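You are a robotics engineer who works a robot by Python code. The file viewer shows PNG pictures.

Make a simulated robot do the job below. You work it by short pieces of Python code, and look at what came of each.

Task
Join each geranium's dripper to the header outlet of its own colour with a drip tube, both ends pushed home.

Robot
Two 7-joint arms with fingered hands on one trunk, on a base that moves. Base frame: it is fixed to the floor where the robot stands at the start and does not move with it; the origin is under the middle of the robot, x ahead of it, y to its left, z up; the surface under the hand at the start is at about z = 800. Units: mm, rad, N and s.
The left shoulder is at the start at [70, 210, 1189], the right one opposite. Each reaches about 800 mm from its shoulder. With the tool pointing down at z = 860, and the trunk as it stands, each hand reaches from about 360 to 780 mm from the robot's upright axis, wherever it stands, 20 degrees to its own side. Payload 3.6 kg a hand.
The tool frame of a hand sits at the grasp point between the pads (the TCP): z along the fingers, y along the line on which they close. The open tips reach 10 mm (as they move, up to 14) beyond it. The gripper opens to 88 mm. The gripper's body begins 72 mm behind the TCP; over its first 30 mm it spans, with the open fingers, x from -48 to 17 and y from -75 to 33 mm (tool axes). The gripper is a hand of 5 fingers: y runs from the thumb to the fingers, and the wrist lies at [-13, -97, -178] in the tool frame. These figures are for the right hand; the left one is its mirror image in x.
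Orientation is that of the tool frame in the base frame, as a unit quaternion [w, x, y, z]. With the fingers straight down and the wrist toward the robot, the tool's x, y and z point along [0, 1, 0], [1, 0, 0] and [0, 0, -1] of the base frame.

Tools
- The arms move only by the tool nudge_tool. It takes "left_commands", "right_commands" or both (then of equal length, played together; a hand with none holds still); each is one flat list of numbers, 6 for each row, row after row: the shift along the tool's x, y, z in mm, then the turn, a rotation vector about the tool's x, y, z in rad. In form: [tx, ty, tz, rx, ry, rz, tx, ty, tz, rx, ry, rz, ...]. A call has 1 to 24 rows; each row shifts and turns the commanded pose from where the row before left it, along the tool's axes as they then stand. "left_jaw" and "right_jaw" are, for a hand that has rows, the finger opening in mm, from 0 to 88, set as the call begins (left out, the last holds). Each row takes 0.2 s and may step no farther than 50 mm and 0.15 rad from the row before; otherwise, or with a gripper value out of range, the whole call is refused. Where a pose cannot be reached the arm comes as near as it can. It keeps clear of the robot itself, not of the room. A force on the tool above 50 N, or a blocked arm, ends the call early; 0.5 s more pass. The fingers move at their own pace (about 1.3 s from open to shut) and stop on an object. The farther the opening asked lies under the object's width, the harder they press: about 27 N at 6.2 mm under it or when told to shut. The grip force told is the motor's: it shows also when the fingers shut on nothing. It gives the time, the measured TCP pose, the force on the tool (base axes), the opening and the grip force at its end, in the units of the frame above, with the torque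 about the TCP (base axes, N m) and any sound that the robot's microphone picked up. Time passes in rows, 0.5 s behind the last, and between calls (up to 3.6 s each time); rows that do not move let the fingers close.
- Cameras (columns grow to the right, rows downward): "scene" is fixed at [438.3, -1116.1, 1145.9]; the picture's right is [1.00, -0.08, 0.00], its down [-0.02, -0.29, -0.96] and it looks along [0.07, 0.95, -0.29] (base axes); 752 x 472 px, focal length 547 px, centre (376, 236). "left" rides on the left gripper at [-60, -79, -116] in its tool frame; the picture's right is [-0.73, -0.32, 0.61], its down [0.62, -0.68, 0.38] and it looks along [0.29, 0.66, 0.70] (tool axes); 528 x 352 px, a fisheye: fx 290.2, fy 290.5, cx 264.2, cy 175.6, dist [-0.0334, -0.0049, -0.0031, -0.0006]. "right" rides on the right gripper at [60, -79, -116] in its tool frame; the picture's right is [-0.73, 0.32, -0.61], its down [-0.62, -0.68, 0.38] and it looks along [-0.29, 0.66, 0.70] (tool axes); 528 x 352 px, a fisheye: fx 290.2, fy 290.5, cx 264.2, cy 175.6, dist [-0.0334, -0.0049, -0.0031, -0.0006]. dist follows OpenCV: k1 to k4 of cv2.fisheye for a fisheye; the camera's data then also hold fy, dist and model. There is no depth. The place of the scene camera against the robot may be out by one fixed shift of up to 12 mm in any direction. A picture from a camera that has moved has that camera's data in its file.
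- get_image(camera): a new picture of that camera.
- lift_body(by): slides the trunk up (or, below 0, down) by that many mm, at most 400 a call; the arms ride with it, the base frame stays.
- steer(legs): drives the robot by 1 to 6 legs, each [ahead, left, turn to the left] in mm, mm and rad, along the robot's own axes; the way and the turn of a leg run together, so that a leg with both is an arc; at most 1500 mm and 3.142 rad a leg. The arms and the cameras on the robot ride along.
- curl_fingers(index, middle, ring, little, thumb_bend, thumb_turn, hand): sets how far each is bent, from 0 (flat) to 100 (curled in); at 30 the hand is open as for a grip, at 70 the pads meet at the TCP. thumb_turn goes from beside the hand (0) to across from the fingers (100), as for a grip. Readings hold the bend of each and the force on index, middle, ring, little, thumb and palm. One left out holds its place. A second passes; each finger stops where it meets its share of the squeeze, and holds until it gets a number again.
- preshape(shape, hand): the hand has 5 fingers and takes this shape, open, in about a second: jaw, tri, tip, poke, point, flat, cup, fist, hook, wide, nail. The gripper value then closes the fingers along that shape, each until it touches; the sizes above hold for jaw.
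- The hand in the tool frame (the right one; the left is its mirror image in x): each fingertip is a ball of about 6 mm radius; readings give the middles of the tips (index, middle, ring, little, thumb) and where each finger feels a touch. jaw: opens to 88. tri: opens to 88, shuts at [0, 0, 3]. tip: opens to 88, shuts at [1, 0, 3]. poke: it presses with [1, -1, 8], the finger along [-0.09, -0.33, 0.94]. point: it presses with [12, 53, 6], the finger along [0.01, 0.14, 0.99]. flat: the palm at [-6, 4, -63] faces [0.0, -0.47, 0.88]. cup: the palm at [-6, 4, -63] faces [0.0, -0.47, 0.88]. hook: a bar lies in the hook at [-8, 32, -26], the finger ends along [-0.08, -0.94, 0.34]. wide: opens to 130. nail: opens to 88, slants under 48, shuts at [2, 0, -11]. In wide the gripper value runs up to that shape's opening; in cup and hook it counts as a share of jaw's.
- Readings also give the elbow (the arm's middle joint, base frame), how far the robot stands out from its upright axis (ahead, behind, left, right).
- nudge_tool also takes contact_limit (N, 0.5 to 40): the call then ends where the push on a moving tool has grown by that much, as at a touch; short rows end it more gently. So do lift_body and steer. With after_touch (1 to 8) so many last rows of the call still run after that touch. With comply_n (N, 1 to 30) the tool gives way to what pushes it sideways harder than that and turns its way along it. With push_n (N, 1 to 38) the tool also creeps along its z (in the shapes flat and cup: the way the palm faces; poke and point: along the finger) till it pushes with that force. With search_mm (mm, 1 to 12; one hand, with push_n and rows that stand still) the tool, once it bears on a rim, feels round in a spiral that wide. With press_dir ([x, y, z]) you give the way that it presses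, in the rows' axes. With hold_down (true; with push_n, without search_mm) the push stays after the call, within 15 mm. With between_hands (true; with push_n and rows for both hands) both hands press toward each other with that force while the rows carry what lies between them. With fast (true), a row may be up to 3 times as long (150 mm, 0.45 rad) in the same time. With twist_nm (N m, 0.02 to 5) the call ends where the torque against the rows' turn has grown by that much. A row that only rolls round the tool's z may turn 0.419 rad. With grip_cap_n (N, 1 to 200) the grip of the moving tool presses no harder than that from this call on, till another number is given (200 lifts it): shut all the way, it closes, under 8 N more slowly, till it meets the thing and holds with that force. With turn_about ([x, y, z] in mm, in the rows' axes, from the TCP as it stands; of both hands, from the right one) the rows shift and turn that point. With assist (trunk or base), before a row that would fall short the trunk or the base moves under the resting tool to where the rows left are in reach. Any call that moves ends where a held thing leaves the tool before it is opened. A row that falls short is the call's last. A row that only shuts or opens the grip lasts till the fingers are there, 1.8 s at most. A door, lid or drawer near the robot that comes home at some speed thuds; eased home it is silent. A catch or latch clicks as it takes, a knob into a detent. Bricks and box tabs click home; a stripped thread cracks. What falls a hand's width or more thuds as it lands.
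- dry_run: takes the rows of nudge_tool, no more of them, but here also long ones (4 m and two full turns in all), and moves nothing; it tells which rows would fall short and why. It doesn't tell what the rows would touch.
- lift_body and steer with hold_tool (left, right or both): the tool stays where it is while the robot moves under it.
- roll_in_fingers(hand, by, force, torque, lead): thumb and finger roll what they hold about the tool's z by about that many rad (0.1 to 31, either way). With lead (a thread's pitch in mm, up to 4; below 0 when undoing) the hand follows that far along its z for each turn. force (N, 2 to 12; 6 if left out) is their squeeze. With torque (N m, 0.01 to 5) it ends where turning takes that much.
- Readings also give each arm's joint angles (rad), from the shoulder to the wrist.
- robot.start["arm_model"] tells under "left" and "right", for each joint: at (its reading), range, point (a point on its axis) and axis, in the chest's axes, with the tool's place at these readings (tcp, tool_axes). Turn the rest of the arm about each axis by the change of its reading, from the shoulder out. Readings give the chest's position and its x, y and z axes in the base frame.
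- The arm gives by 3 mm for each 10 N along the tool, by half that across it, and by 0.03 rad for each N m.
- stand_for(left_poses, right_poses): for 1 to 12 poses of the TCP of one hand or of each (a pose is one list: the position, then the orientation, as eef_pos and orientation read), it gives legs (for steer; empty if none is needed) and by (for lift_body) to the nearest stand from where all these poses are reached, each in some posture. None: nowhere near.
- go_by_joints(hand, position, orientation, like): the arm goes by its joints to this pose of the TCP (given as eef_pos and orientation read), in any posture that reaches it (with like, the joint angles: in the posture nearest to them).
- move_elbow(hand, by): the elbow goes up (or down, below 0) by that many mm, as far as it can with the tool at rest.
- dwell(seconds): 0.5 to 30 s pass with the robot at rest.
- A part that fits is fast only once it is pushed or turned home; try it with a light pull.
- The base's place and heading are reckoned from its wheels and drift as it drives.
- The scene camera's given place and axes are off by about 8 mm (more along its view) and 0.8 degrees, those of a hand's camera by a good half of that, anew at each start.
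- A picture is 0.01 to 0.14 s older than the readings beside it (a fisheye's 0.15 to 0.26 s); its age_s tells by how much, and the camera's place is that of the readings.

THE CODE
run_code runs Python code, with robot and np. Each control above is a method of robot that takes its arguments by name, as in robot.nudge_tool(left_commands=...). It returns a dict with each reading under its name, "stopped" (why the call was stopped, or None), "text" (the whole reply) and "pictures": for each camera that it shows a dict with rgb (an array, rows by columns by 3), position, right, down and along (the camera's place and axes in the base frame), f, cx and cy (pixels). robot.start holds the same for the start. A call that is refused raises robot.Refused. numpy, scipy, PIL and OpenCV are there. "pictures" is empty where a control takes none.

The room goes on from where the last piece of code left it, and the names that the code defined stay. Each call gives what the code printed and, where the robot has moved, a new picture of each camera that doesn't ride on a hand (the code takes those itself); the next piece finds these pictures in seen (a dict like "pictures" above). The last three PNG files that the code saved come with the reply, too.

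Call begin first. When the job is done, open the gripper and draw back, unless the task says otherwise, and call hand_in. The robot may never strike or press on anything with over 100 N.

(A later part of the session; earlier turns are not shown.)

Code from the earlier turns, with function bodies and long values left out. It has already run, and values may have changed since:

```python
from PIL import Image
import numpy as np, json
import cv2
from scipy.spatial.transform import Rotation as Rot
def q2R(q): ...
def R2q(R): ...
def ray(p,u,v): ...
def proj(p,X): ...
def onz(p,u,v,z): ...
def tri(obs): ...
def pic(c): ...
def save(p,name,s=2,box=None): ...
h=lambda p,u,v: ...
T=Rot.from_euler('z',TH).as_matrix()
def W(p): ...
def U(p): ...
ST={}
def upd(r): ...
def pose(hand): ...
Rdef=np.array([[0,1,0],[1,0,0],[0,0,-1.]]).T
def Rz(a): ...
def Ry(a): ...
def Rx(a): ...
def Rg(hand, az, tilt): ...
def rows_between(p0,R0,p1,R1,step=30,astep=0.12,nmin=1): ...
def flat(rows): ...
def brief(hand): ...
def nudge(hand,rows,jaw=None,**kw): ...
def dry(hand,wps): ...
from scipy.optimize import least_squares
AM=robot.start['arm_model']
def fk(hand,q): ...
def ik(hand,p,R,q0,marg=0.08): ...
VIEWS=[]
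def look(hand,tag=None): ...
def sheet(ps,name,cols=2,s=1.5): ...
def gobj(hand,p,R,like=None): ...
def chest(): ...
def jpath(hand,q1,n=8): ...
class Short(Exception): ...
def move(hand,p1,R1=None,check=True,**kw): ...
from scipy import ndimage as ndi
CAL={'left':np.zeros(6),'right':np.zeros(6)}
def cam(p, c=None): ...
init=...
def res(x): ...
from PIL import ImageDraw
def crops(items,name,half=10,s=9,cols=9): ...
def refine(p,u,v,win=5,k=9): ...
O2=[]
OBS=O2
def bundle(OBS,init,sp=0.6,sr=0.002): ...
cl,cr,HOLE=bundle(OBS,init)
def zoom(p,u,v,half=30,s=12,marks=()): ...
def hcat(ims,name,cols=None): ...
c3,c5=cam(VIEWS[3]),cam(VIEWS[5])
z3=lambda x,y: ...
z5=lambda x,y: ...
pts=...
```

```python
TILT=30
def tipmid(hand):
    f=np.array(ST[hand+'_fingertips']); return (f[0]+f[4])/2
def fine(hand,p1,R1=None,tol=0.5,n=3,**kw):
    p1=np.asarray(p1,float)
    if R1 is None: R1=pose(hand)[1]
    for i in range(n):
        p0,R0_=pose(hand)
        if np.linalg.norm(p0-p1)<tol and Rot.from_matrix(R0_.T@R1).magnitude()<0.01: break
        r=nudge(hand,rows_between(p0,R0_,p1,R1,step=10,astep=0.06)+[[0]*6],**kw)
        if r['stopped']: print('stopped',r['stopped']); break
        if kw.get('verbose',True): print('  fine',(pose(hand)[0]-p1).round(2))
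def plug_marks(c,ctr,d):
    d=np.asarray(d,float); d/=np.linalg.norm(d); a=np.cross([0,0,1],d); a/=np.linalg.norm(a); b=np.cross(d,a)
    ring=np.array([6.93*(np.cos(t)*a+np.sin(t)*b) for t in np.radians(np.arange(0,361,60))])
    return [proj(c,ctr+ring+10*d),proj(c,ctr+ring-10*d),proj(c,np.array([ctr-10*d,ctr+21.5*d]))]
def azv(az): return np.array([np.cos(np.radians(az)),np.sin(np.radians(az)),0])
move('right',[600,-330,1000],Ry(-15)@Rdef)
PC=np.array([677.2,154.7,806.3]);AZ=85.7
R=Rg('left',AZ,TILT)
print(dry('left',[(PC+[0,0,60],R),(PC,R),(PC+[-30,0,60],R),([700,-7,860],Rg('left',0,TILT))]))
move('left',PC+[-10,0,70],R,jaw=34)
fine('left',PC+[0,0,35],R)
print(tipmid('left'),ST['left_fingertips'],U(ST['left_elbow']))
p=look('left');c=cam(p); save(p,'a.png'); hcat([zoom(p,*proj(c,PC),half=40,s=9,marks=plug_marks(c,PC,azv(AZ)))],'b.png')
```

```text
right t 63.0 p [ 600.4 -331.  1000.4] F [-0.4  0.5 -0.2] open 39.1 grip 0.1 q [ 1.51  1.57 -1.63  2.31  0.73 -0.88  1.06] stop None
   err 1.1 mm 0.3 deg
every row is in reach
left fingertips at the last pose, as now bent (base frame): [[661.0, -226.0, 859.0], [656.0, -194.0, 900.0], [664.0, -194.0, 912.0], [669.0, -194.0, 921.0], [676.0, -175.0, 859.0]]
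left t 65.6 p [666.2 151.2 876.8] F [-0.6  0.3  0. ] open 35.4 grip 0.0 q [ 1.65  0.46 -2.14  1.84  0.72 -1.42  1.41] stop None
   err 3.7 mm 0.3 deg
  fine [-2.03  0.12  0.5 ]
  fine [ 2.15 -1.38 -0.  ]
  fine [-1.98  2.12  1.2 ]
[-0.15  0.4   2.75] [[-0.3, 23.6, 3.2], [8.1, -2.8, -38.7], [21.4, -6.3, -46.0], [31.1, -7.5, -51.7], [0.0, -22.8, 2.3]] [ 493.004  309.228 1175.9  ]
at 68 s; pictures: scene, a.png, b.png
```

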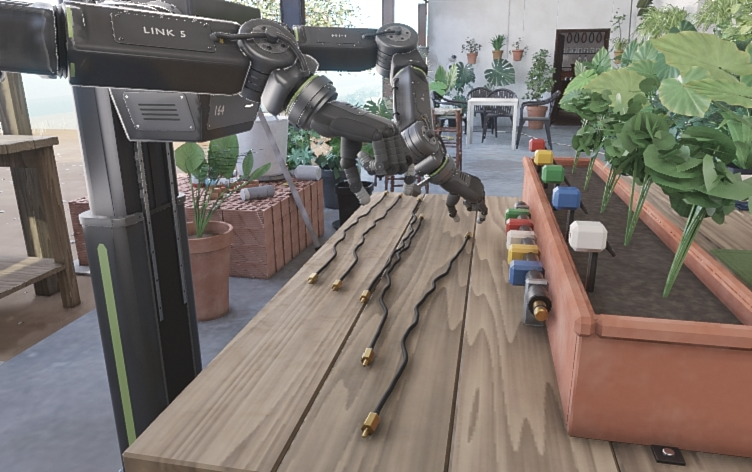

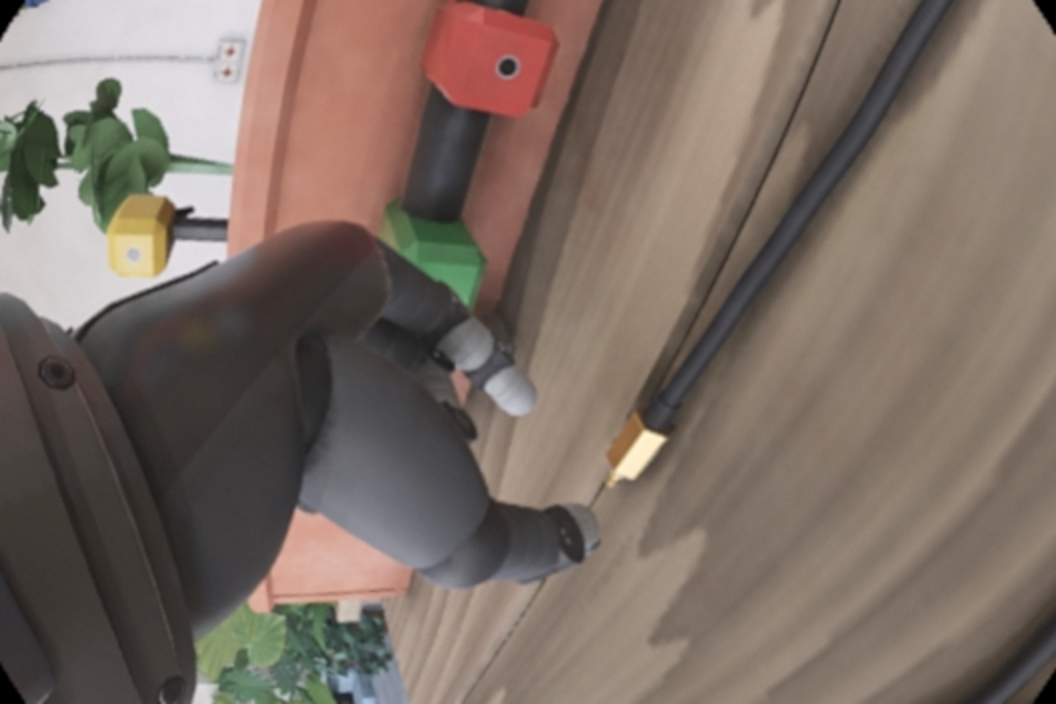

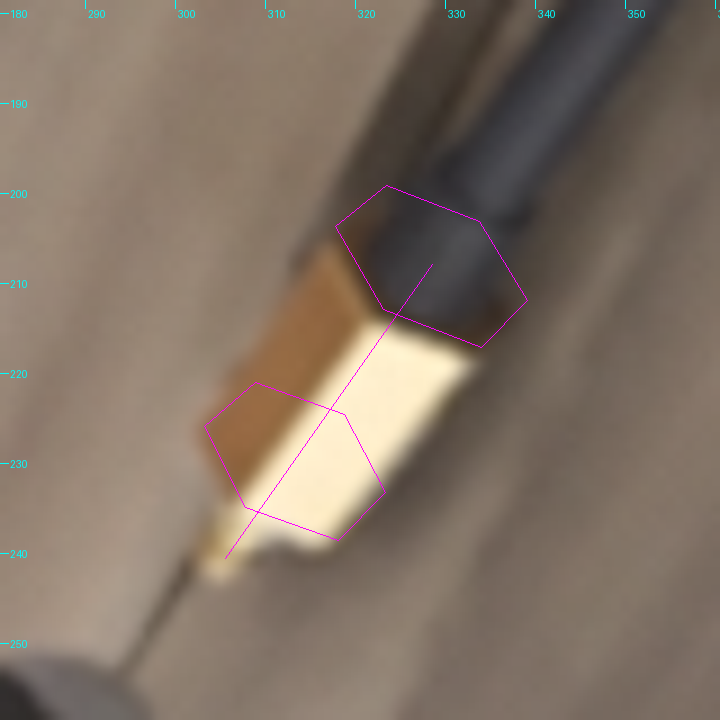

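```python
for i in range(3):
    upd(robot.dwell(seconds=0.5)); print(ST['time'],pose('left')[0]-PC,chest())
R=pose('left')[1]
for d in ([0,0,0],[0,0,0],[2,0,0],[0,0,0],[-2,0,0],[0,0,0],[0,2,0],[0,0,0],[0,-2,0],[0,0,0]):
    nudge('left',[list(R.T@np.array(d,float))+[0,0,0]]); a=pose('left')[0]-PC; t=ST['time']
    upd(robot.dwell(seconds=1.0)); print(d,t,a,pose('left')[0]-PC,chest())
```

```text
68.8 [-1.99   1.801 36.5  ] [ 131.621   -2.655 1179.2  ]
69.3 [-1.962  1.705 36.5  ] [ 131.621   -2.655 1179.2  ]
69.8 [-1.962  1.705 36.5  ] [ 131.621   -2.655 1179.2  ]
[0, 0, 0] 70.1 [-1.962  1.705 36.5  ] [-1.962  1.705 36.5  ] [ 131.621   -2.655 1179.2  ]
[0, 0, 0] 71.4 [-1.962  1.705 36.5  ] [-1.962  1.705 36.5  ] [ 131.621   -2.655 1179.2  ]
[2, 0, 0] 73.0 [-0.164  3.052 36.9  ] [-0.164  3.052 36.9  ] [ 131.621   -2.655 1179.2  ]
[0, 0, 0] 74.3 [-0.164  3.052 36.9  ] [-0.164  3.052 36.9  ] [ 131.621   -2.655 1179.2  ]
[-2, 0, 0] 75.9 [-0.947  2.516 36.3  ] [-1.359  2.502 36.7  ] [ 131.621   -2.655 1179.2  ]
[0, 0, 0] 77.1 [-1.359  2.502 36.7  ] [-1.359  2.502 36.6  ] [ 131.621   -2.655 1179.2  ]
[0, 2, 0] 78.7 [-1.799  3.312 35.4  ] [-1.799  3.312 35.4  ] [ 131.621   -2.655 1179.2  ]
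[0, 0, 0] 79.9 [-1.799  3.312 35.4  ] [-1.799  3.312 35.4  ] [ 131.621   -2.655 1179.2  ]
[0, -2, 0] 81.5 [-2.361  2.007 36.1  ] [-2.361  2.007 36.1  ] [ 131.621   -2.655 1179.2  ]
[0, 0, 0] 82.7 [-2.361  2.007 36.1  ] [-2.361  2.007 36.1  ] [ 131.621   -2.655 1179.2  ]
at 84 s; pictures: scene
```

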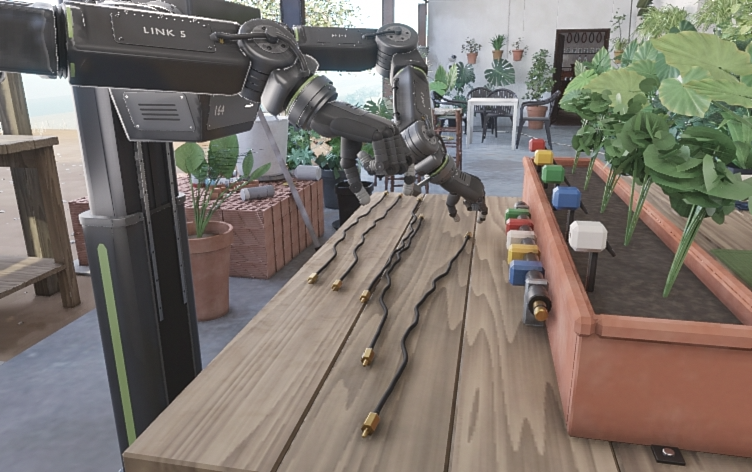

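```python
EST={}
def meas(hand): return U(ST[hand+'_eef_pos']), T.T@q2R(ST[hand+'_orientation'])
def reset(hand):
    p,R=meas(hand); EST[hand]=[p,R,0.5]
def pose(hand): return EST[hand][0].copy(),EST[hand][1].copy()
reset('left');reset('right')
EST['left'][0]=PC+[-1.9,2.2,36.3];EST['left'][2]=0.1
def nudge(hand,rows,jaw=None,**kw):
    a={hand+'_commands':flat(rows)}
    if jaw is not None: a[hand+'_jaw']=jaw
    r=upd(robot.nudge_tool(**a,**kw))
    p,R,P=EST[hand]; d=0;an=0
    for w in rows:
        w=np.array(w,float); p=p+R@w[:3]; R=R@Rot.from_rotvec(w[3:]).as_matrix(); d+=np.linalg.norm(w[:3]); an+=np.linalg.norm(w[3:])
    pm,Rm=meas(hand)
    if r['stopped'] or 'push_n' in kw or 'comply_n' in kw or np.linalg.norm(pm-p)>4 or Rot.from_matrix(R.T@Rm).magnitude()>0.03: reset(hand)
    elif d+an>0:
        P+=(0.006*d)**2+(2*an)**2+0.02; K=P/(P+0.45)
        EST[hand]=[p+K*(pm-p),R@Rot.from_rotvec(K*Rot.from_matrix(R.T@Rm).as_rotvec()).as_matrix(),P*(1-K)]
    return r
def fine(hand,p1,R1=None,step=10,**kw):
    p0,R0_=pose(hand)
    if R1 is None: R1=R0_
    r=nudge(hand,rows_between(p0,R0_,np.asarray(p1,float),R1,step=step,astep=0.06)+[[0]*6],**kw)
    if r['stopped']: print('stopped',r['stopped'])
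    return r
def still(hand,n=3,**kw): return nudge(hand,[[0]*6]*n,**kw)
def mf(hand): return U(ST[hand+'_mean force']).round(2)
def fingers(hand): print('  tips',ST[hand+'_fingertips'][0],ST[hand+'_fingertips'][4],'ff',ST[hand+'_finger forces'],'open',ST[hand+'_opening'],'grip',ST[hand+'_finger_force'])
R=Rg('left',AZ,TILT); G=PC+0.3*azv(AZ)-R@np.array([-0.2,0.4,2.8])
fine('left',G+[0,0,15],R,jaw=28); brief('left')
fine('left',G+[0,0,4],R); brief('left')
r=fine('left',G+[0,0,-3],R,step=1,contact_limit=2.5); brief('left'); print(G); fingers('left'); print(r['text'])
save(look('left'),'a.png')
```

```text
left t 84.8 p [676.6 153.6 823.5] F [-0.6  0.2  0.5] open 23.5 grip 0.0 q [ 1.57  0.38 -2.23  1.7   0.68 -1.31  1.46] stop None
left t 85.7 p [676.8 153.9 812.7] F [0.2 0.4 0.4] open 26.2 grip 0.1 q [ 1.55  0.38 -2.23  1.67  0.66 -1.3   1.47] stop None
stopped stopped in row 4 (left hand): the force on the tool changed by as much as was asked; the commanded pose now lies on the row's line, as far along as the tool got
left t 87.0 p [678.9 153.5 810.1] F [ 0.5 -0.5  1.6] open 28.3 grip 0.0 q [ 1.54  0.38 -2.23  1.66  0.66 -1.3   1.47] stop stopped in row 4 (left hand): the force on the tool changed by as much as was asked; the commanded pose now lies on the row's line, as far along as the tool got
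[676.732 153.806 808.825]
  tips [-0.8, 20.5, 2.6] [-0.2, -20.8, 3.0] ff [0.4, 0.0, 0.0, 0.0, 0.9, 0.0] open 28.3 grip 0.0
time: 87.0
left_eef_pos: [694.9, -39.4, 810.1]
left_orientation: [-0.15, 0.793, 0.552, 0.211]
left_contact_force: [0.4, -0.6, 1.6]
left_moment: [-0.01, -0.04, -0.02]
left_opening: 28.3
left_finger_force: 0.0
left_shape: tip
left_bend: [57.0, 93.0, 95.0, 96.0, 58.0, 100.0]
left_finger forces: [0.4, 0.0, 0.0, 0.0, 0.9, 0.0]
left_fingertips: [[-0.8, 20.5, 2.6], [8.1, -3.1, -39.6], [21.4, -6.3, -46.0], [29.5, -7.2, -51.5], [-0.2, -20.8, 3.0]]
left_touch: [[-1.8, 22.0, 10.3], -, -, -, [-3.2, -23.6, 9.7]]
left_joint angles: [1.543, 0.375, -2.229, 1.663, 0.663, -1.299, 1.468]
left_elbow: [557.6, 153.0, 1153.3]
right_eef_pos: [484.9, -483.9, 1000.4]
right_orientation: [0.101, 0.793, 0.596, 0.079]
right_contact_force: [-0.7, -0.1, 0.4]
right_moment: [0.02, -0.02, -0.01]
right_opening: 39.1
right_finger_force: 0.1
right_shape: tip
right_bend: [52.0, 93.0, 95.0, 96.0, 54.0, 100.0]
right_finger forces: [0.1, 0.1, 0.0, 0.0, 0.0, 0.0]
right_fingertips: [[0.1, 24.7, 2.5], [-6.2, -3.7, -38.6], [-20.9, -6.5, -46.6], [-30.8, -6.7, -52.4], [-0.2, -27.1, 1.2]]
right_joint angles: [1.51, 1.576, -1.627, 2.318, 0.74, -0.887, 1.052]
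right_elbow: [70.6, -560.5, 1174.3]
left joints allow a turn about the tool's z of: [2.269, -0.524]
trunk travel left (down, up): [-715.0, 225.0]
robot x, y, heading: [124.9, -39.1, -0.28]
stands out: [588.0, 267.0, 375.0, 584.0]
chest position: [125.8, -38.9, 1179.1]
chest axes: [[0.9601, -0.2797, -0.0025], [0.2797, 0.9601, 0.0011], [0.0021, -0.0017, 1.0]]
stopped in row 4 (left hand): the force on the tool changed by as much as was asked; the commanded pose now lies on the row's line, as far along as the tool got
at 87 s; pictures: scene, a.png
```

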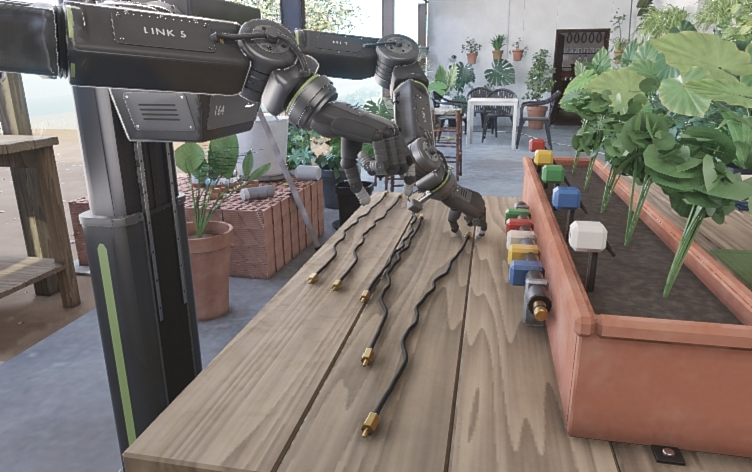

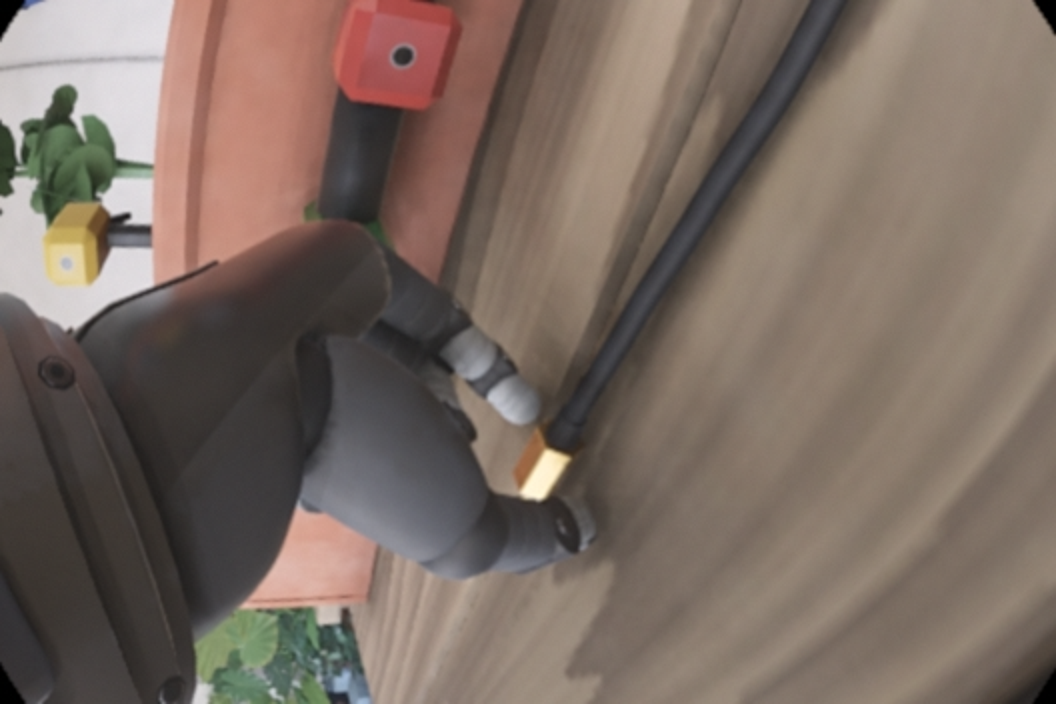

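```python
still('left',8,jaw=0,grip_cap_n=8); brief('left'); fingers('left'); print(ST.get('left_touch'))
p1=look('left')
still('left',4,jaw=0,grip_cap_n=200); brief('left'); fingers('left'); print(ST.get('left_touch'))
p2=look('left')
fine('left',pose('left')[0]+[0,0,30],step=8); brief('left'); fingers('left'); print(ST.get('left_touch'))
p3=look('left')
hcat([zoom(p,272,228,half=40,s=6) for p in (p1,p2,p3)],'b.png'); save(p3,'a.png')
```

```text
left t 89.2 p [678.9 153.5 810.1] F [ 1.9 -1.2  2.7] open 6.4 grip 7.9 q [ 1.54  0.38 -2.23  1.66  0.66 -1.3   1.47] stop None
  tips [0.0, 10.5, 4.0] [-0.3, -10.2, 1.6] ff [8.7, 0.0, 0.1, 0.0, 7.1, 0.0] open 6.4 grip 7.9
[[-0.8, 8.5, 4.6], None, None, None, [-1.4, -5.5, 4.2]]
left t 90.5 p [678.9 153.5 810.1] F [ 0.3 -2.3  5.4] open 4.6 grip 27.1 q [ 1.54  0.37 -2.23  1.66  0.66 -1.3   1.47] stop None
  tips [-2.0, 4.7, 2.4] [5.9, -4.4, -0.7] ff [24.9, 0.0, 0.0, 0.1, 27.5, 0.0] open 4.6 grip 27.1
[[-0.5, 3.9, 4.8], None, None, None, [3.7, -4.0, 4.3]]
stopped stopped in row 5 (left hand): the held thing left the tool; the commanded pose is now the measured one
left t 91.9 p [677.5 153.7 828.3] F [-0.9  0.7  0.2] open 0.0 grip 8.7 q [ 1.57  0.4  -2.2   1.7   0.69 -1.32  1.44] stop stopped in row 5 (left hand): the held thing left the tool; the commanded pose is now the measured one
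  tips [-2.5, 0.6, 2.7] [-10.7, 3.8, -0.7] ff [0.0, 0.0, 0.0, 0.0, 0.1, 0.1] open 0.0 grip 8.7
[[-0.5, 3.9, 4.8], None, None, None, [3.7, -4.0, 4.3]]
at 92 s; pictures: scene, b.png, a.png
```

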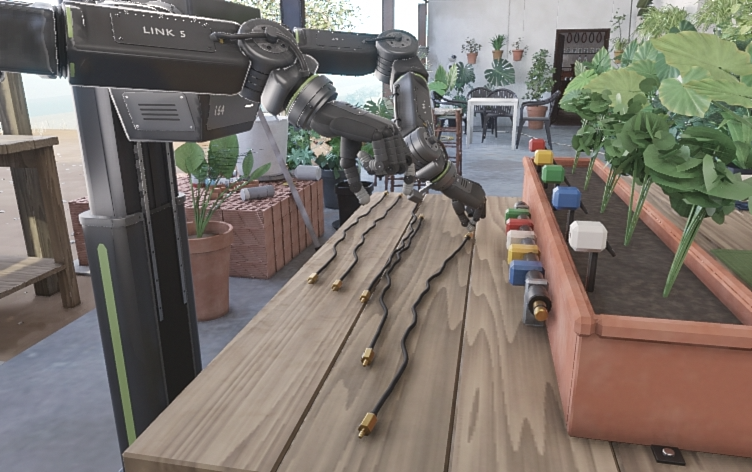

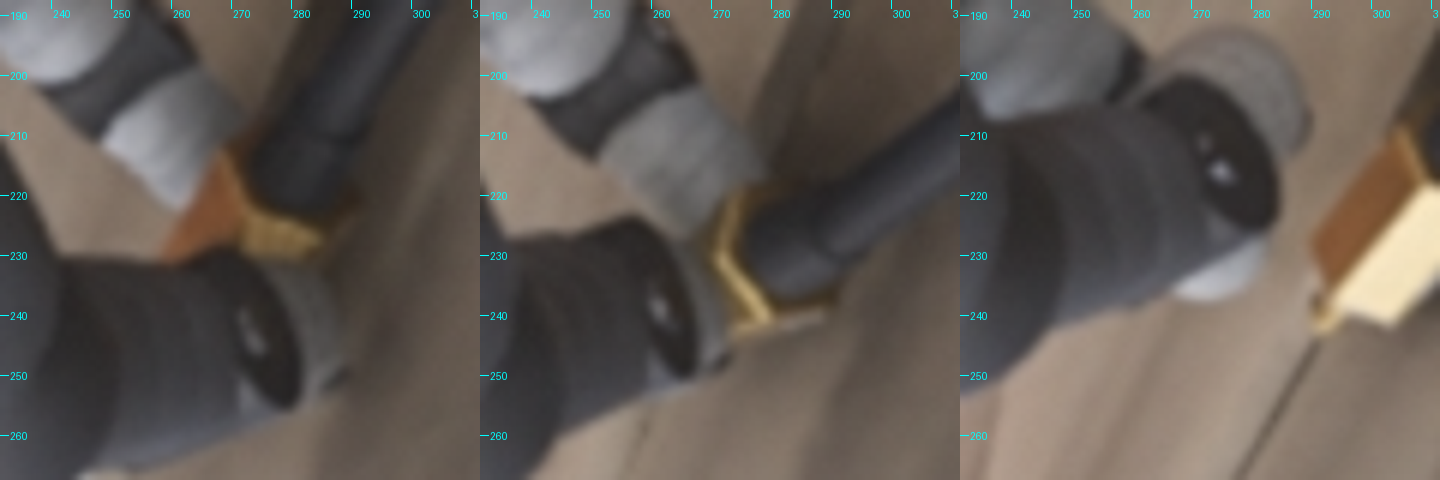

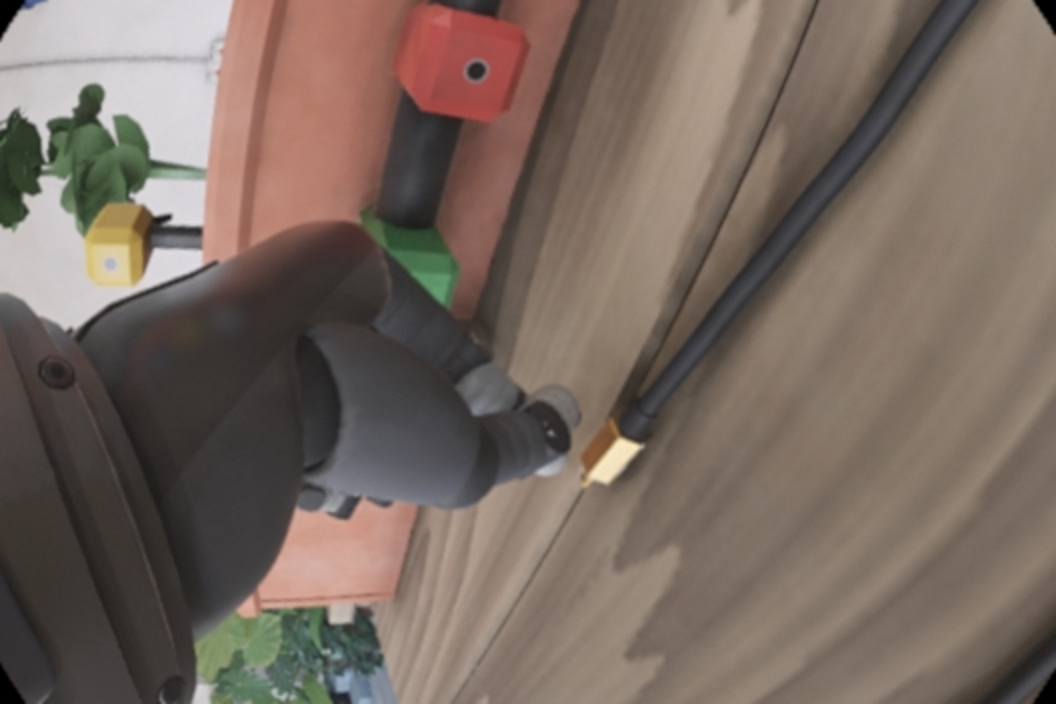

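```python
from scipy.optimize import minimize
def brass(p):
    hsv=cv2.cvtColor(p['rgb'],cv2.COLOR_RGB2HSV).astype(float); H_,S_,V_=hsv[...,0]*2,hsv[...,1]/255,hsv[...,2]/255
    a=np.maximum((S_-0.40)/0.08,np.minimum((V_-0.80)/0.08,(S_-0.1)/0.05))
    a=np.minimum(a,np.minimum((H_-20)/4,(60-H_)/4)); a=np.minimum(a,(V_-0.3)/0.05)
    return np.clip(a,-1,1)
def hexfaces(c,ctr,d,roll=0):
    d=np.asarray(d,float); a=np.cross([0,0,1],d); a/=np.linalg.norm(a); b=np.cross(d,a); out=[]
    for k in range(6):
        t0,t1=np.radians([60*k+roll,60*k+60+roll]); r0=6.93*(np.cos(t0)*a+np.sin(t0)*b); r1=6.93*(np.cos(t1)*a+np.sin(t1)*b)
        n=r0+r1
        if n@(c['position']-ctr-n/2)>0: out.append(np.array([ctr+r0-10*d,ctr+r1-10*d,ctr+r1+10*d,ctr+r0+10*d]))
    return out
def fit_plug(ps,ctr,az,span=12,aspan=20,z=806.3):
    data=[]; S_=4
    for p in ps:
        c=cam(p); u,v=proj(c,ctr); half=60
        B=np.pad(brass(p),200,constant_values=0); x0,y0=int(u)-half,int(v)-half
        data.append((c,x0,y0,cv2.resize(B[y0+200:y0+200+2*half,x0+200:x0+200+2*half].astype(np.float32),None,fx=S_,fy=S_,interpolation=cv2.INTER_LINEAR)))
    def cost(x):
        t=0
        for c,x0,y0,B in data:
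            m=np.zeros(B.shape,np.uint8)
            for f in hexfaces(c,np.array([x[0],x[1],z]),azv(x[2])):
                P=((proj(c,f)-[x0,y0]+.5)*S_-.5)*16; cv2.fillConvexPoly(m,P.round().astype(np.int32),1,shift=4)
            t-=B[m>0].sum()/S_**2
        return t
    best=sorted(((cost([ctr[0]+a,ctr[1]+b,az+e]),a,b,e) for a in np.arange(-span,span+.1,3) for b in np.arange(-span,span+.1,3) for e in (-aspan/2,0,aspan/2)))[:3]
    rs=[]
    for _,a,b,e in best:
        x=np.array([ctr[0]+a,ctr[1]+b,az+e]); rs.append(minimize(cost,x,method='Nelder-Mead',options=dict(initial_simplex=np.vstack([x,x+np.diag([2,2,6])]),xatol=0.05,fatol=0.1)))
    s=min(rs,key=lambda s:s.fun); C=np.array([s.x[0],s.x[1],z]); print('plug',C.round(1),'az %.1f'%s.x[2],'score %.0f'%-s.fun)
    return C,s.x[2],[zoom(p,*proj(cam(p),C),half=36,s=8,marks=plug_marks(cam(p),C,azv(s.x[2]))) for p in ps]
fine('left',pose('left')[0]+[0,0,8],jaw=30); still('left',4)
p=look('left'); PC,AZ,ims=fit_plug([p],PC,AZ); hcat(ims,'a.png'); fingers('left')
```

```text
plug [677.5 148.4 806.3] az 78.0 score 416
  tips [-0.7, 20.3, 3.4] [0.6, -20.6, 2.6] ff [0.1, 0.0, 0.0, 0.0, 0.0, 0.0] open 28.0 grip 0.1
at 94 s; pictures: scene, a.png
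```

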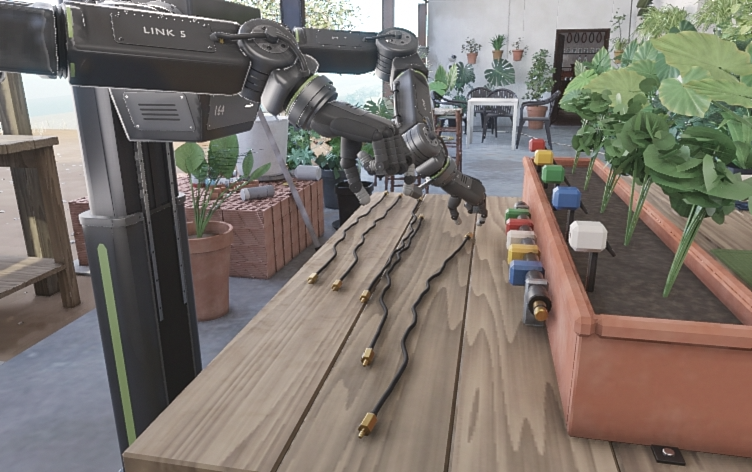

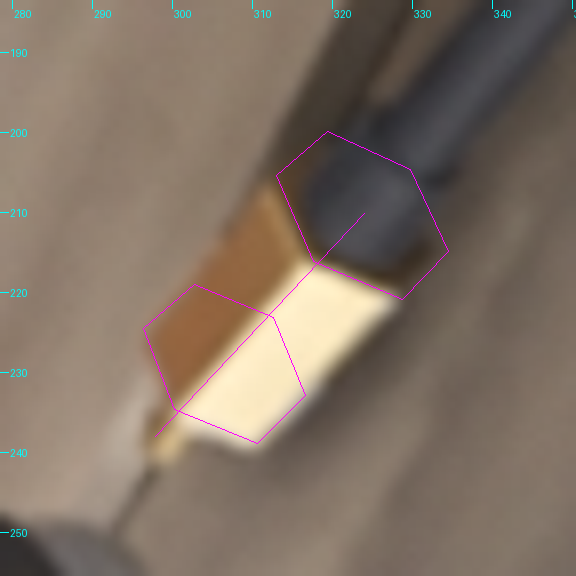

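```python
AZ=81
def grab(hand,PC,AZ,tilt=30,cap=6,back=0.0,jaw=28,press=2.5):
    R=Rg(hand,AZ,tilt); G=PC-back*azv(AZ)-R@np.array([0,0.0,2.8])
    fine(hand,G+[0,0,16],R,jaw=jaw)
    fine(hand,G+[0,0,5],R)
    r=nudge(hand,rows_between(*pose(hand),G+[0,0,-3],R,step=1),contact_limit=2.0); print('touch',(pose(hand)[0]-G).round(1),bool(r['stopped'])); fingers(hand)
    r=still(hand,12,jaw=0,grip_cap_n=cap,push_n=press,press_dir=[float(x) for x in R.T@[0,0,-1]])
    print('shut',(pose(hand)[0]-G).round(1),r['stopped'],mf(hand)); fingers(hand); print('  ',r.get(hand+'_touch'))
    return r
grab('left',PC,AZ)
p1=look('left')
r=fine('left',pose('left')[0]+[0,0,16],step=4); brief('left'); fingers('left'); print(r.get('left_touch'))
p2=look('left')
hcat([zoom(p,272,228,half=40,s=8) for p in (p1,p2)],'b.png')
```

```text
touch [-1.2 -0.1  2.3] True
  tips [0.0, 19.5, 3.5] [0.6, -20.6, 2.6] ff [0.0, 0.0, 0.1, 0.0, 0.1, 0.2] open 27.7 grip 0.1
shut [-0.   0.   2.2] None [0.69 0.58 2.87]
  tips [-2.2, 8.4, 4.4] [-0.2, -12.1, 1.3] ff [6.7, 0.0, 0.1, 0.1, 5.3, 0.0] open 6.6 grip 5.9
   [[-2.1, 5.0, 5.0], None, None, None, [-1.0, -8.1, 4.4]]
stopped stopped in row 5 (left hand): the held thing left the tool; the commanded pose is now the measured one
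left t 102.5 p [676.9 148.1 824. ] F [-0.3  0.3 -0.5] open 0.0 grip 3.3 q [ 1.56  0.41 -2.21  1.73  0.62 -1.29  1.42] stop stopped in row 5 (left hand): the held thing left the tool; the commanded pose is now the measured one
  tips [-1.4, 3.9, 4.1] [0.1, -5.7, 3.0] ff [0.0, 0.0, 0.0, 0.0, 0.1, 0.1] open 0.0 grip 3.3
None
at 103 s; pictures: scene, b.png
```

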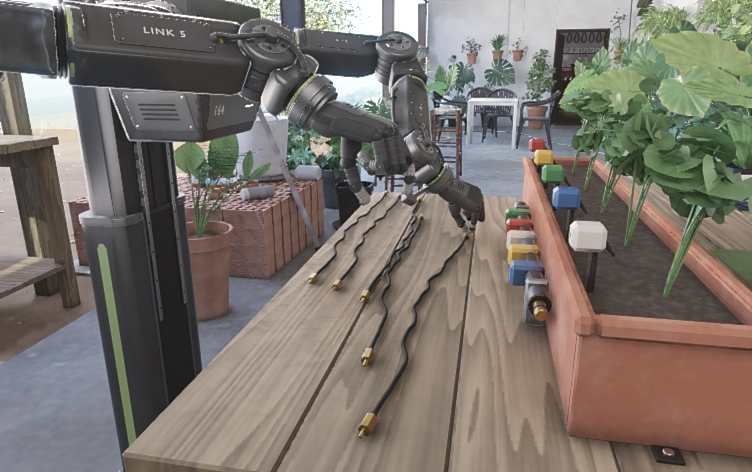

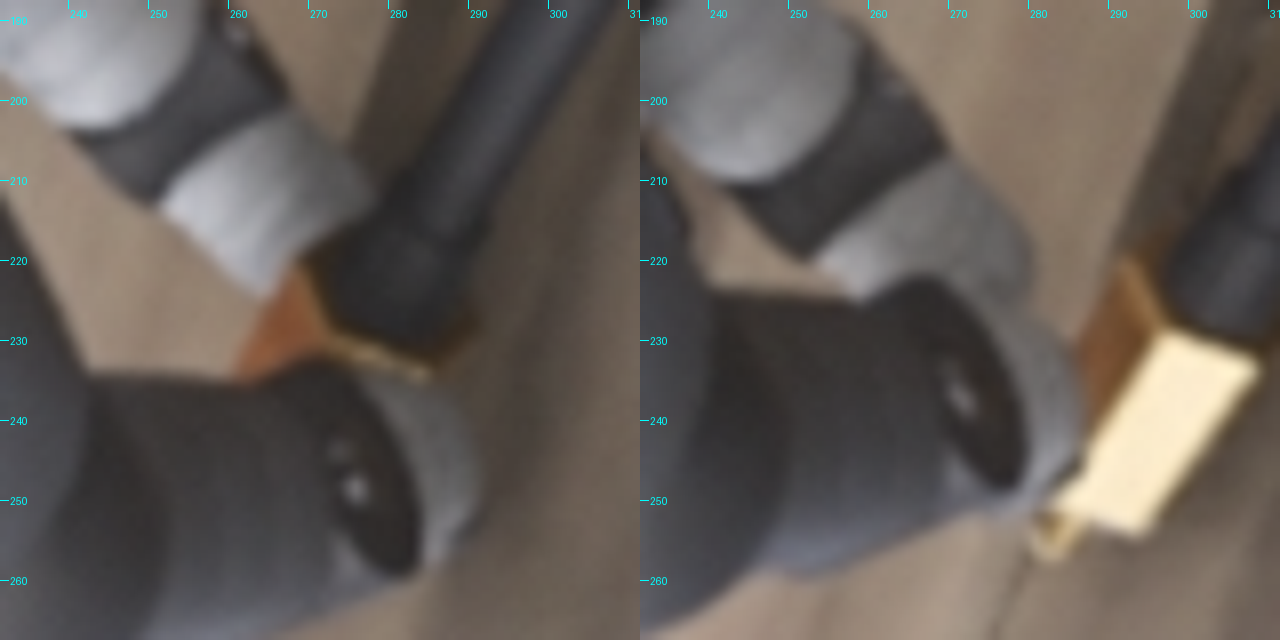

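```python
CAMT={'right':(np.array([60,-79,-116.]),np.array([[-0.73,0.32,-0.61],[-0.62,-0.68,0.38],[-0.29,0.66,0.70]]).T),
      'left':(np.array([-60,-79,-116.]),np.array([[-0.73,-0.32,0.61],[0.62,-0.68,0.38],[0.29,0.66,0.70]]).T)}
def spheres(hand,p,R,pts=None):
    s=1 if hand=='right' else -1
    S=[((0,20,-5),14),((0,-20,-5),14),((0,35,-35),18),((-30,25,-35),20),((0,-30,-45),22),((-15,0,-70),38),((-13,-40,-105),42),((-13,-70,-140),48),((-13,-97,-178),55),((60,-85,-122),28)]
    o=[(p+R@np.array([s*a[0],a[1],a[2]]),r) for a,r in S]
    if pts is not None: o+=[(pts[3]+(pts[5]-pts[3])*t,55) for t in (0,0.33,0.66)]
    return o
def clearance(c,r):
    u,v,z=c; d=[]
    def box(lo,hi): 
        e=np.maximum(np.array(lo)-c,c-np.array(hi)); return (np.linalg.norm(np.maximum(e,0)) if e.max()>0 else e.max())-r
    return np.array([box((390,-600,700),(1300,560,815)),box((748,-290,800),(800,250,868)),box((785,-460,800),(1000,450,945)),box((798,-400,940),(850,390,987)),box((830,-480,1020),(1000,480,1250))])
def arm_spheres(hand):
    p,R=pose(hand); pts=fk(hand,ST[hand+'_joint angles'])[2]+chest(); return spheres(hand,p,R,pts)
def obs_pose(hand,target,campos,q0=None,marg=22,wpos=1.0,pix=None):
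    other='left' if hand=='right' else 'right'; OS=arm_spheres(other); ch=chest()
    q0=np.array(ST[hand+'_joint angles']) if q0 is None else np.array(q0)
    rg=np.array(AM[hand]['range']); lo=rg[:,0]+0.2; hi=rg[:,1]-0.2; hi[5]=-0.35; lo[3]=0.6
    pix=pix or ((175,140) if hand=='right' else (353,140)); target=np.asarray(target,float)
    def f(q):
        p,R,pts=fk(hand,q); p=p+ch; pts=pts+ch; cp=p+R@CAMT[hand][0]; d=(R@CAMT[hand][1]).T@(target-cp)
        th=np.arctan2(np.hypot(d[0],d[1]),d[2]); uv=np.array([264,176])+285*th*d[:2]/np.hypot(d[0],d[1])
        o=list(wpos*(cp-campos))+list((uv-pix)*0.3)+list(6*(q-q0))
        for c_,r_ in spheres(hand,p,R,pts):
            o+=list(4*np.maximum(0,marg-clearance(c_,r_)))
            o.append(4*max(0,marg+10-min(np.linalg.norm(c_-a)-r_-b for a,b in OS)))
        f.info=(p,R,cp,uv,pts[3]); return np.array(o)
    s=least_squares(f,np.clip(q0,lo+.01,hi-.01),bounds=(lo,hi),max_nfev=80); f(s.x); p,R,cp,uv,el=f.info
    print('obs',hand,'tcp',p.round(),'cam-target',(cp-target).round(),'uv',uv.round(),'elbow',el.round(),'q',s.x.round(2),'pen %.0f'%(np.abs(s.fun[12:]).max()/4))
    return p,R,s.x
fine('left',pose('left')[0]+[0,0,25],jaw=30)
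upd(robot.preshape(shape='nail',hand='left')); r=still('left',6,jaw=24,grip_cap_n=200); fingers('left'); print(ST['left_fingertips'],ST['left_bend'])
p,R,q=obs_pose('right',pose('left')[0],pose('left')[0]+[-20,-220,40])
print(dry('right',[(p,R)]))
```

```text
tips [-2.1, 17.9, -11.6] [-2.4, -19.2, -12.6] ff [0.0, 0.0, 0.0, 0.0, 0.0, 0.0] open 24.9 grip 0.0
[[-2.1, 17.9, -11.6], [7.4, -2.9, -39.9], [21.7, -6.6, -47.3], [31.1, -6.4, -52.0], [-2.4, -19.2, -12.6]] [70.0, 93.0, 95.0, 96.0, 50.0, 100.0]
obs right tcp [650.  50. 855.] cam-target [ -61. -228.   80.] uv [252. 179.] elbow [ 411. -254.  960.] q [ 0.7   0.21 -0.75  0.94  2.08 -1.09 -0.72] pen 2
every row is in reach
right fingertips at the last pose, as now bent (base frame): [[657.0, -116.0, 863.0], [648.0, -166.0, 867.0], [654.0, -177.0, 858.0], [660.0, -186.0, 852.0], [614.0, -139.0, 844.0]]
at 107 s; pictures: scene
```

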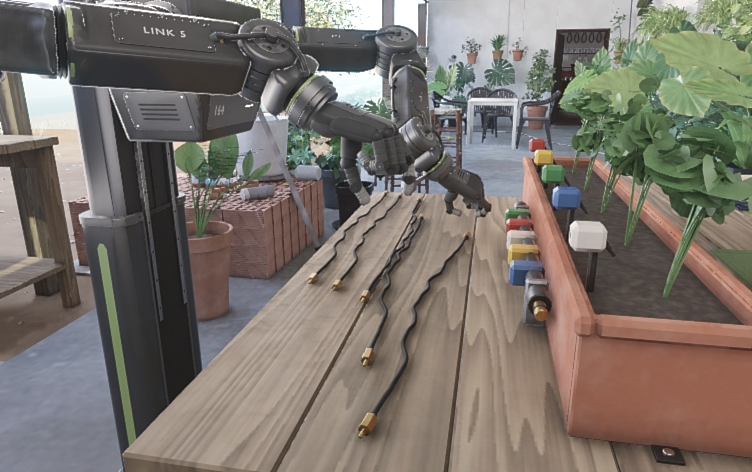

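```python
move('left',[660,150,900])
move('left',[650,130,900],Rg('left',40,30)); print(U(ST['left_elbow']))
move('left',[660,60,900],Rg('left',0,30)); print(U(ST['left_elbow']))
p,R,q=obs_pose('right',pose('left')[0]+[10,0,0],pose('left')[0]+[-60,-180,40])
print(dry('right',[(p,R)]))
p,R,q=obs_pose('right',pose('left')[0]+[10,0,0],pose('left')[0]+[30,-200,60])
print(dry('right',[(p,R)]))
```

```text
left t 108.1 p [659.8 150.  900.5] F [-0.   0.4 -0.4] open 24.9 grip 0.0 q [ 1.77  0.47 -2.21  1.93  0.75 -1.36  1.4 ] stop None
   err 0.6 mm 0.1 deg
left t 109.8 p [650.3 131.2 899.3] F [-0.9  0.6 -0.1] open 24.9 grip 0.2 q [ 1.74  0.73 -2.2   2.09  0.46 -0.88  0.88] stop None
   err 1.4 mm 0.3 deg
[ 440.967  395.015 1204.9  ]
left t 111.6 p [659.9  59.9 901.6] F [-0.4 -0.1 -0.3] open 24.9 grip 0.1 q [ 1.9   0.56 -2.41  1.88  0.61 -0.14  0.43] stop None
   err 1.6 mm 0.3 deg
[ 462.149  354.48  1246.7  ]
obs right tcp [668. -29. 856.] cam-target [ -80. -177.   50.] uv [153. 133.] elbow [ 363. -365.  971.] q [ 0.59  0.61 -0.92  1.48  1.85 -0.47 -0.11] pen 0
every row is in reach
right fingertips at the last pose, as now bent (base frame): [[658.0, -207.0, 860.0], [628.0, -246.0, 872.0], [627.0, -260.0, 864.0], [627.0, -270.0, 859.0], [607.0, -209.0, 849.0]]
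obs right tcp [685. -21. 907.] cam-target [ -18. -212.   75.] uv [209. 202.] elbow [ 429. -288.  992.] q [ 0.81  0.32 -0.74  0.89  2.2  -1.21 -0.66] pen 2
every row is in reach
right fingertips at the last pose, as now bent (base frame): [[672.0, -194.0, 915.0], [662.0, -244.0, 917.0], [668.0, -255.0, 907.0], [674.0, -263.0, 901.0], [629.0, -216.0, 896.0]]
at 112 s; pictures: scene
```

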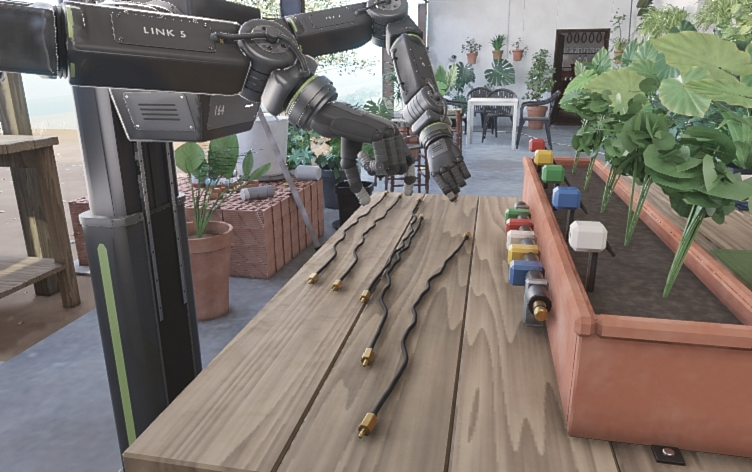

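```python
def path_clear(hand,p1,R1,n=12):
    p0,R0_=pose(hand); rv=Rot.from_matrix(R0_.T@R1).as_rotvec(); OS=arm_spheres('left' if hand=='right' else 'right'); a_=b_=1e9
    for s in np.linspace(0,1,n+1):
        for c_,r_ in spheres(hand,p0+(np.asarray(p1)-p0)*s,R0_@Rot.from_rotvec(rv*s).as_matrix()):
            a_=min(a_,clearance(c_,r_).min()); b_=min(b_,min(np.linalg.norm(c_-a)-r_-b for a,b in OS))
    return round(a_),round(b_)
def elbow(hand,by):
    r=upd(robot.move_elbow(hand=hand,by=by)); reset(hand); print('elbow',U(r[hand+'_elbow']).round(),np.round(r[hand+'_joint angles'],2),r['stopped'])
elbow('left',-110)
p,R,q=obs_pose('right',pose('left')[0]+[10,0,0],pose('left')[0]+[-50,-190,60])
pc=path_clear('right',p,R); print(pc)
if min(pc)>10:
    move('right',p,R); still('right'); print(U(ST['right_elbow']))
    pp=look('right'); save(pp,'a.png'); hcat([zoom(pp,*proj(cam(pp),pose('left')[0]+[0,0,20]),half=70,s=6)],'b.png')
```

```text
elbow [ 439.  402. 1138.] [ 1.43  0.77 -1.78  1.87  1.15 -0.52 -0.46] None
obs right tcp [672. -50. 859.] cam-target [ -72. -183.   71.] uv [112. 144.] elbow [ 375. -396. 1010.] q [ 0.75  0.73 -1.14  1.58  1.54 -0.36  0.48] pen 0
(22, 79)
right t 115.9 p [672.1 -49.6 858.7] F [ 0.2 -0.6 -0.5] open 39.1 grip 0.1 q [ 1.28  0.75 -1.92  1.6   1.05  0.08  1.35] stop None
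   err 1.0 mm 0.3 deg
[ 426.071 -400.863 1103.   ]
at 117 s; pictures: scene, a.png, b.png
```

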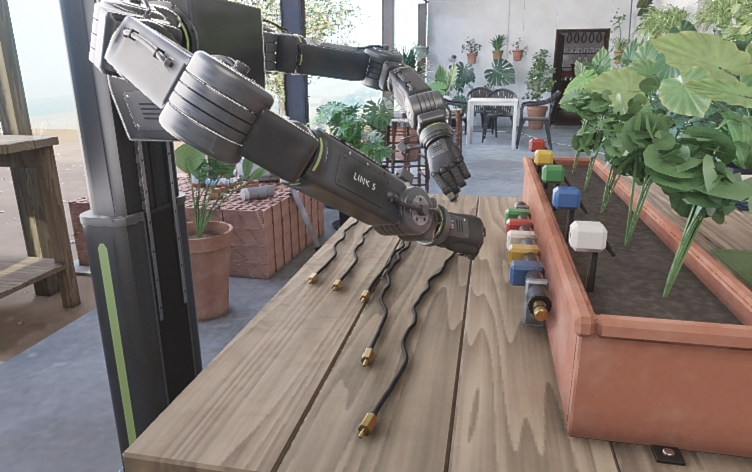

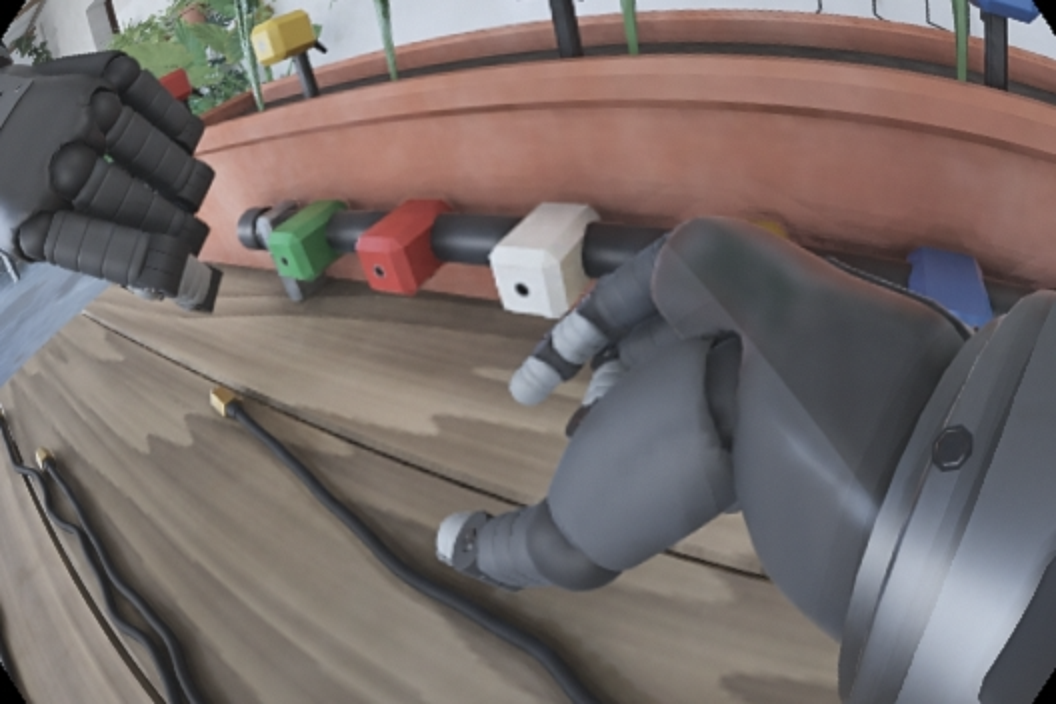

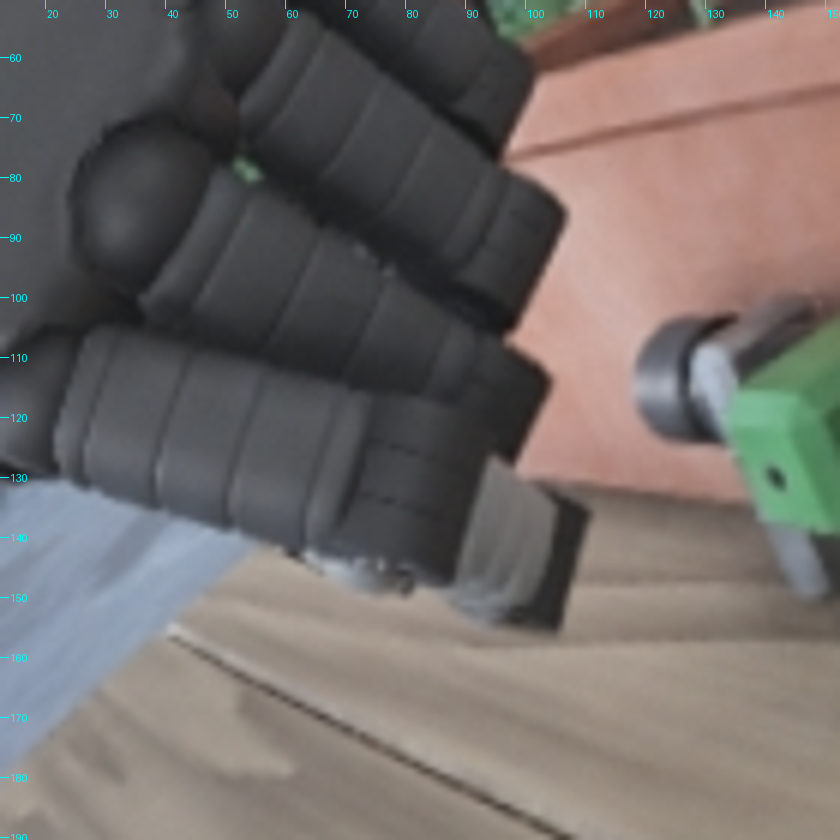

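```python
move('right',pose('right')[0]+[0,-30,10])
tp=np.array([670,90,880.]);R=Rg('left',75,0)
print(path_clear('left',tp,R))
move('left',tp,R)
ims=[]
for sh,j in (('nail',24),('nail',12),('tip',12),('tri',12)):
    upd(robot.preshape(shape=sh,hand='left')); still('left',8,jaw=j); fingers('left')
    pp=look('right'); c=cam(pp); P,R=pose('left')
    ims.append(zoom(pp,*proj(c,P+[0,0,25]),half=60,s=6,marks=[proj(c,P+R@np.array(t)) for t in ST['left_fingertips']]+[proj(c,np.array([P+R@[0,-30,0],P+R@[0,30,0]]))]))
hcat(ims,'a.png',2)
```

```text
right t 118.1 p [672.1 -79.8 867.9] F [ 1.3 -0.2  0.1] open 39.1 grip 0.0 q [ 1.42  0.79 -2.09  1.61  1.03  0.17  1.44] stop None
   err 0.9 mm 0.2 deg
(46, 98)
left t 121.2 p [669.6  89.5 879. ] F [-0.2  0.9 -0.4] open 24.9 grip 0.0 q [ 1.13  0.69 -1.4   1.86  0.68 -1.17  1.01] stop None
   err 1.2 mm 0.2 deg
  tips [-1.9, 18.7, -11.3] [-0.8, -20.0, -10.7] ff [0.0, 0.0, 0.0, 0.0, 0.0, 0.0] open 24.5 grip 0.0
  tips [-2.2, 11.4, -9.6] [-2.5, -11.9, -11.5] ff [0.0, 0.1, 0.0, 0.1, 0.0, 0.1] open 10.6 grip 0.0
  tips [-1.0, 12.1, 3.9] [0.5, -13.7, 1.6] ff [0.1, 0.0, 0.1, 0.0, 0.1, 0.1] open 11.6 grip 0.1
  tips [-7.4, 12.6, 3.8] [0.0, -12.9, 3.3] ff [0.0, 0.0, 0.0, 0.0, 0.1, 0.1] open 10.9 grip 0.1
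at 137 s; pictures: scene, a.png
```

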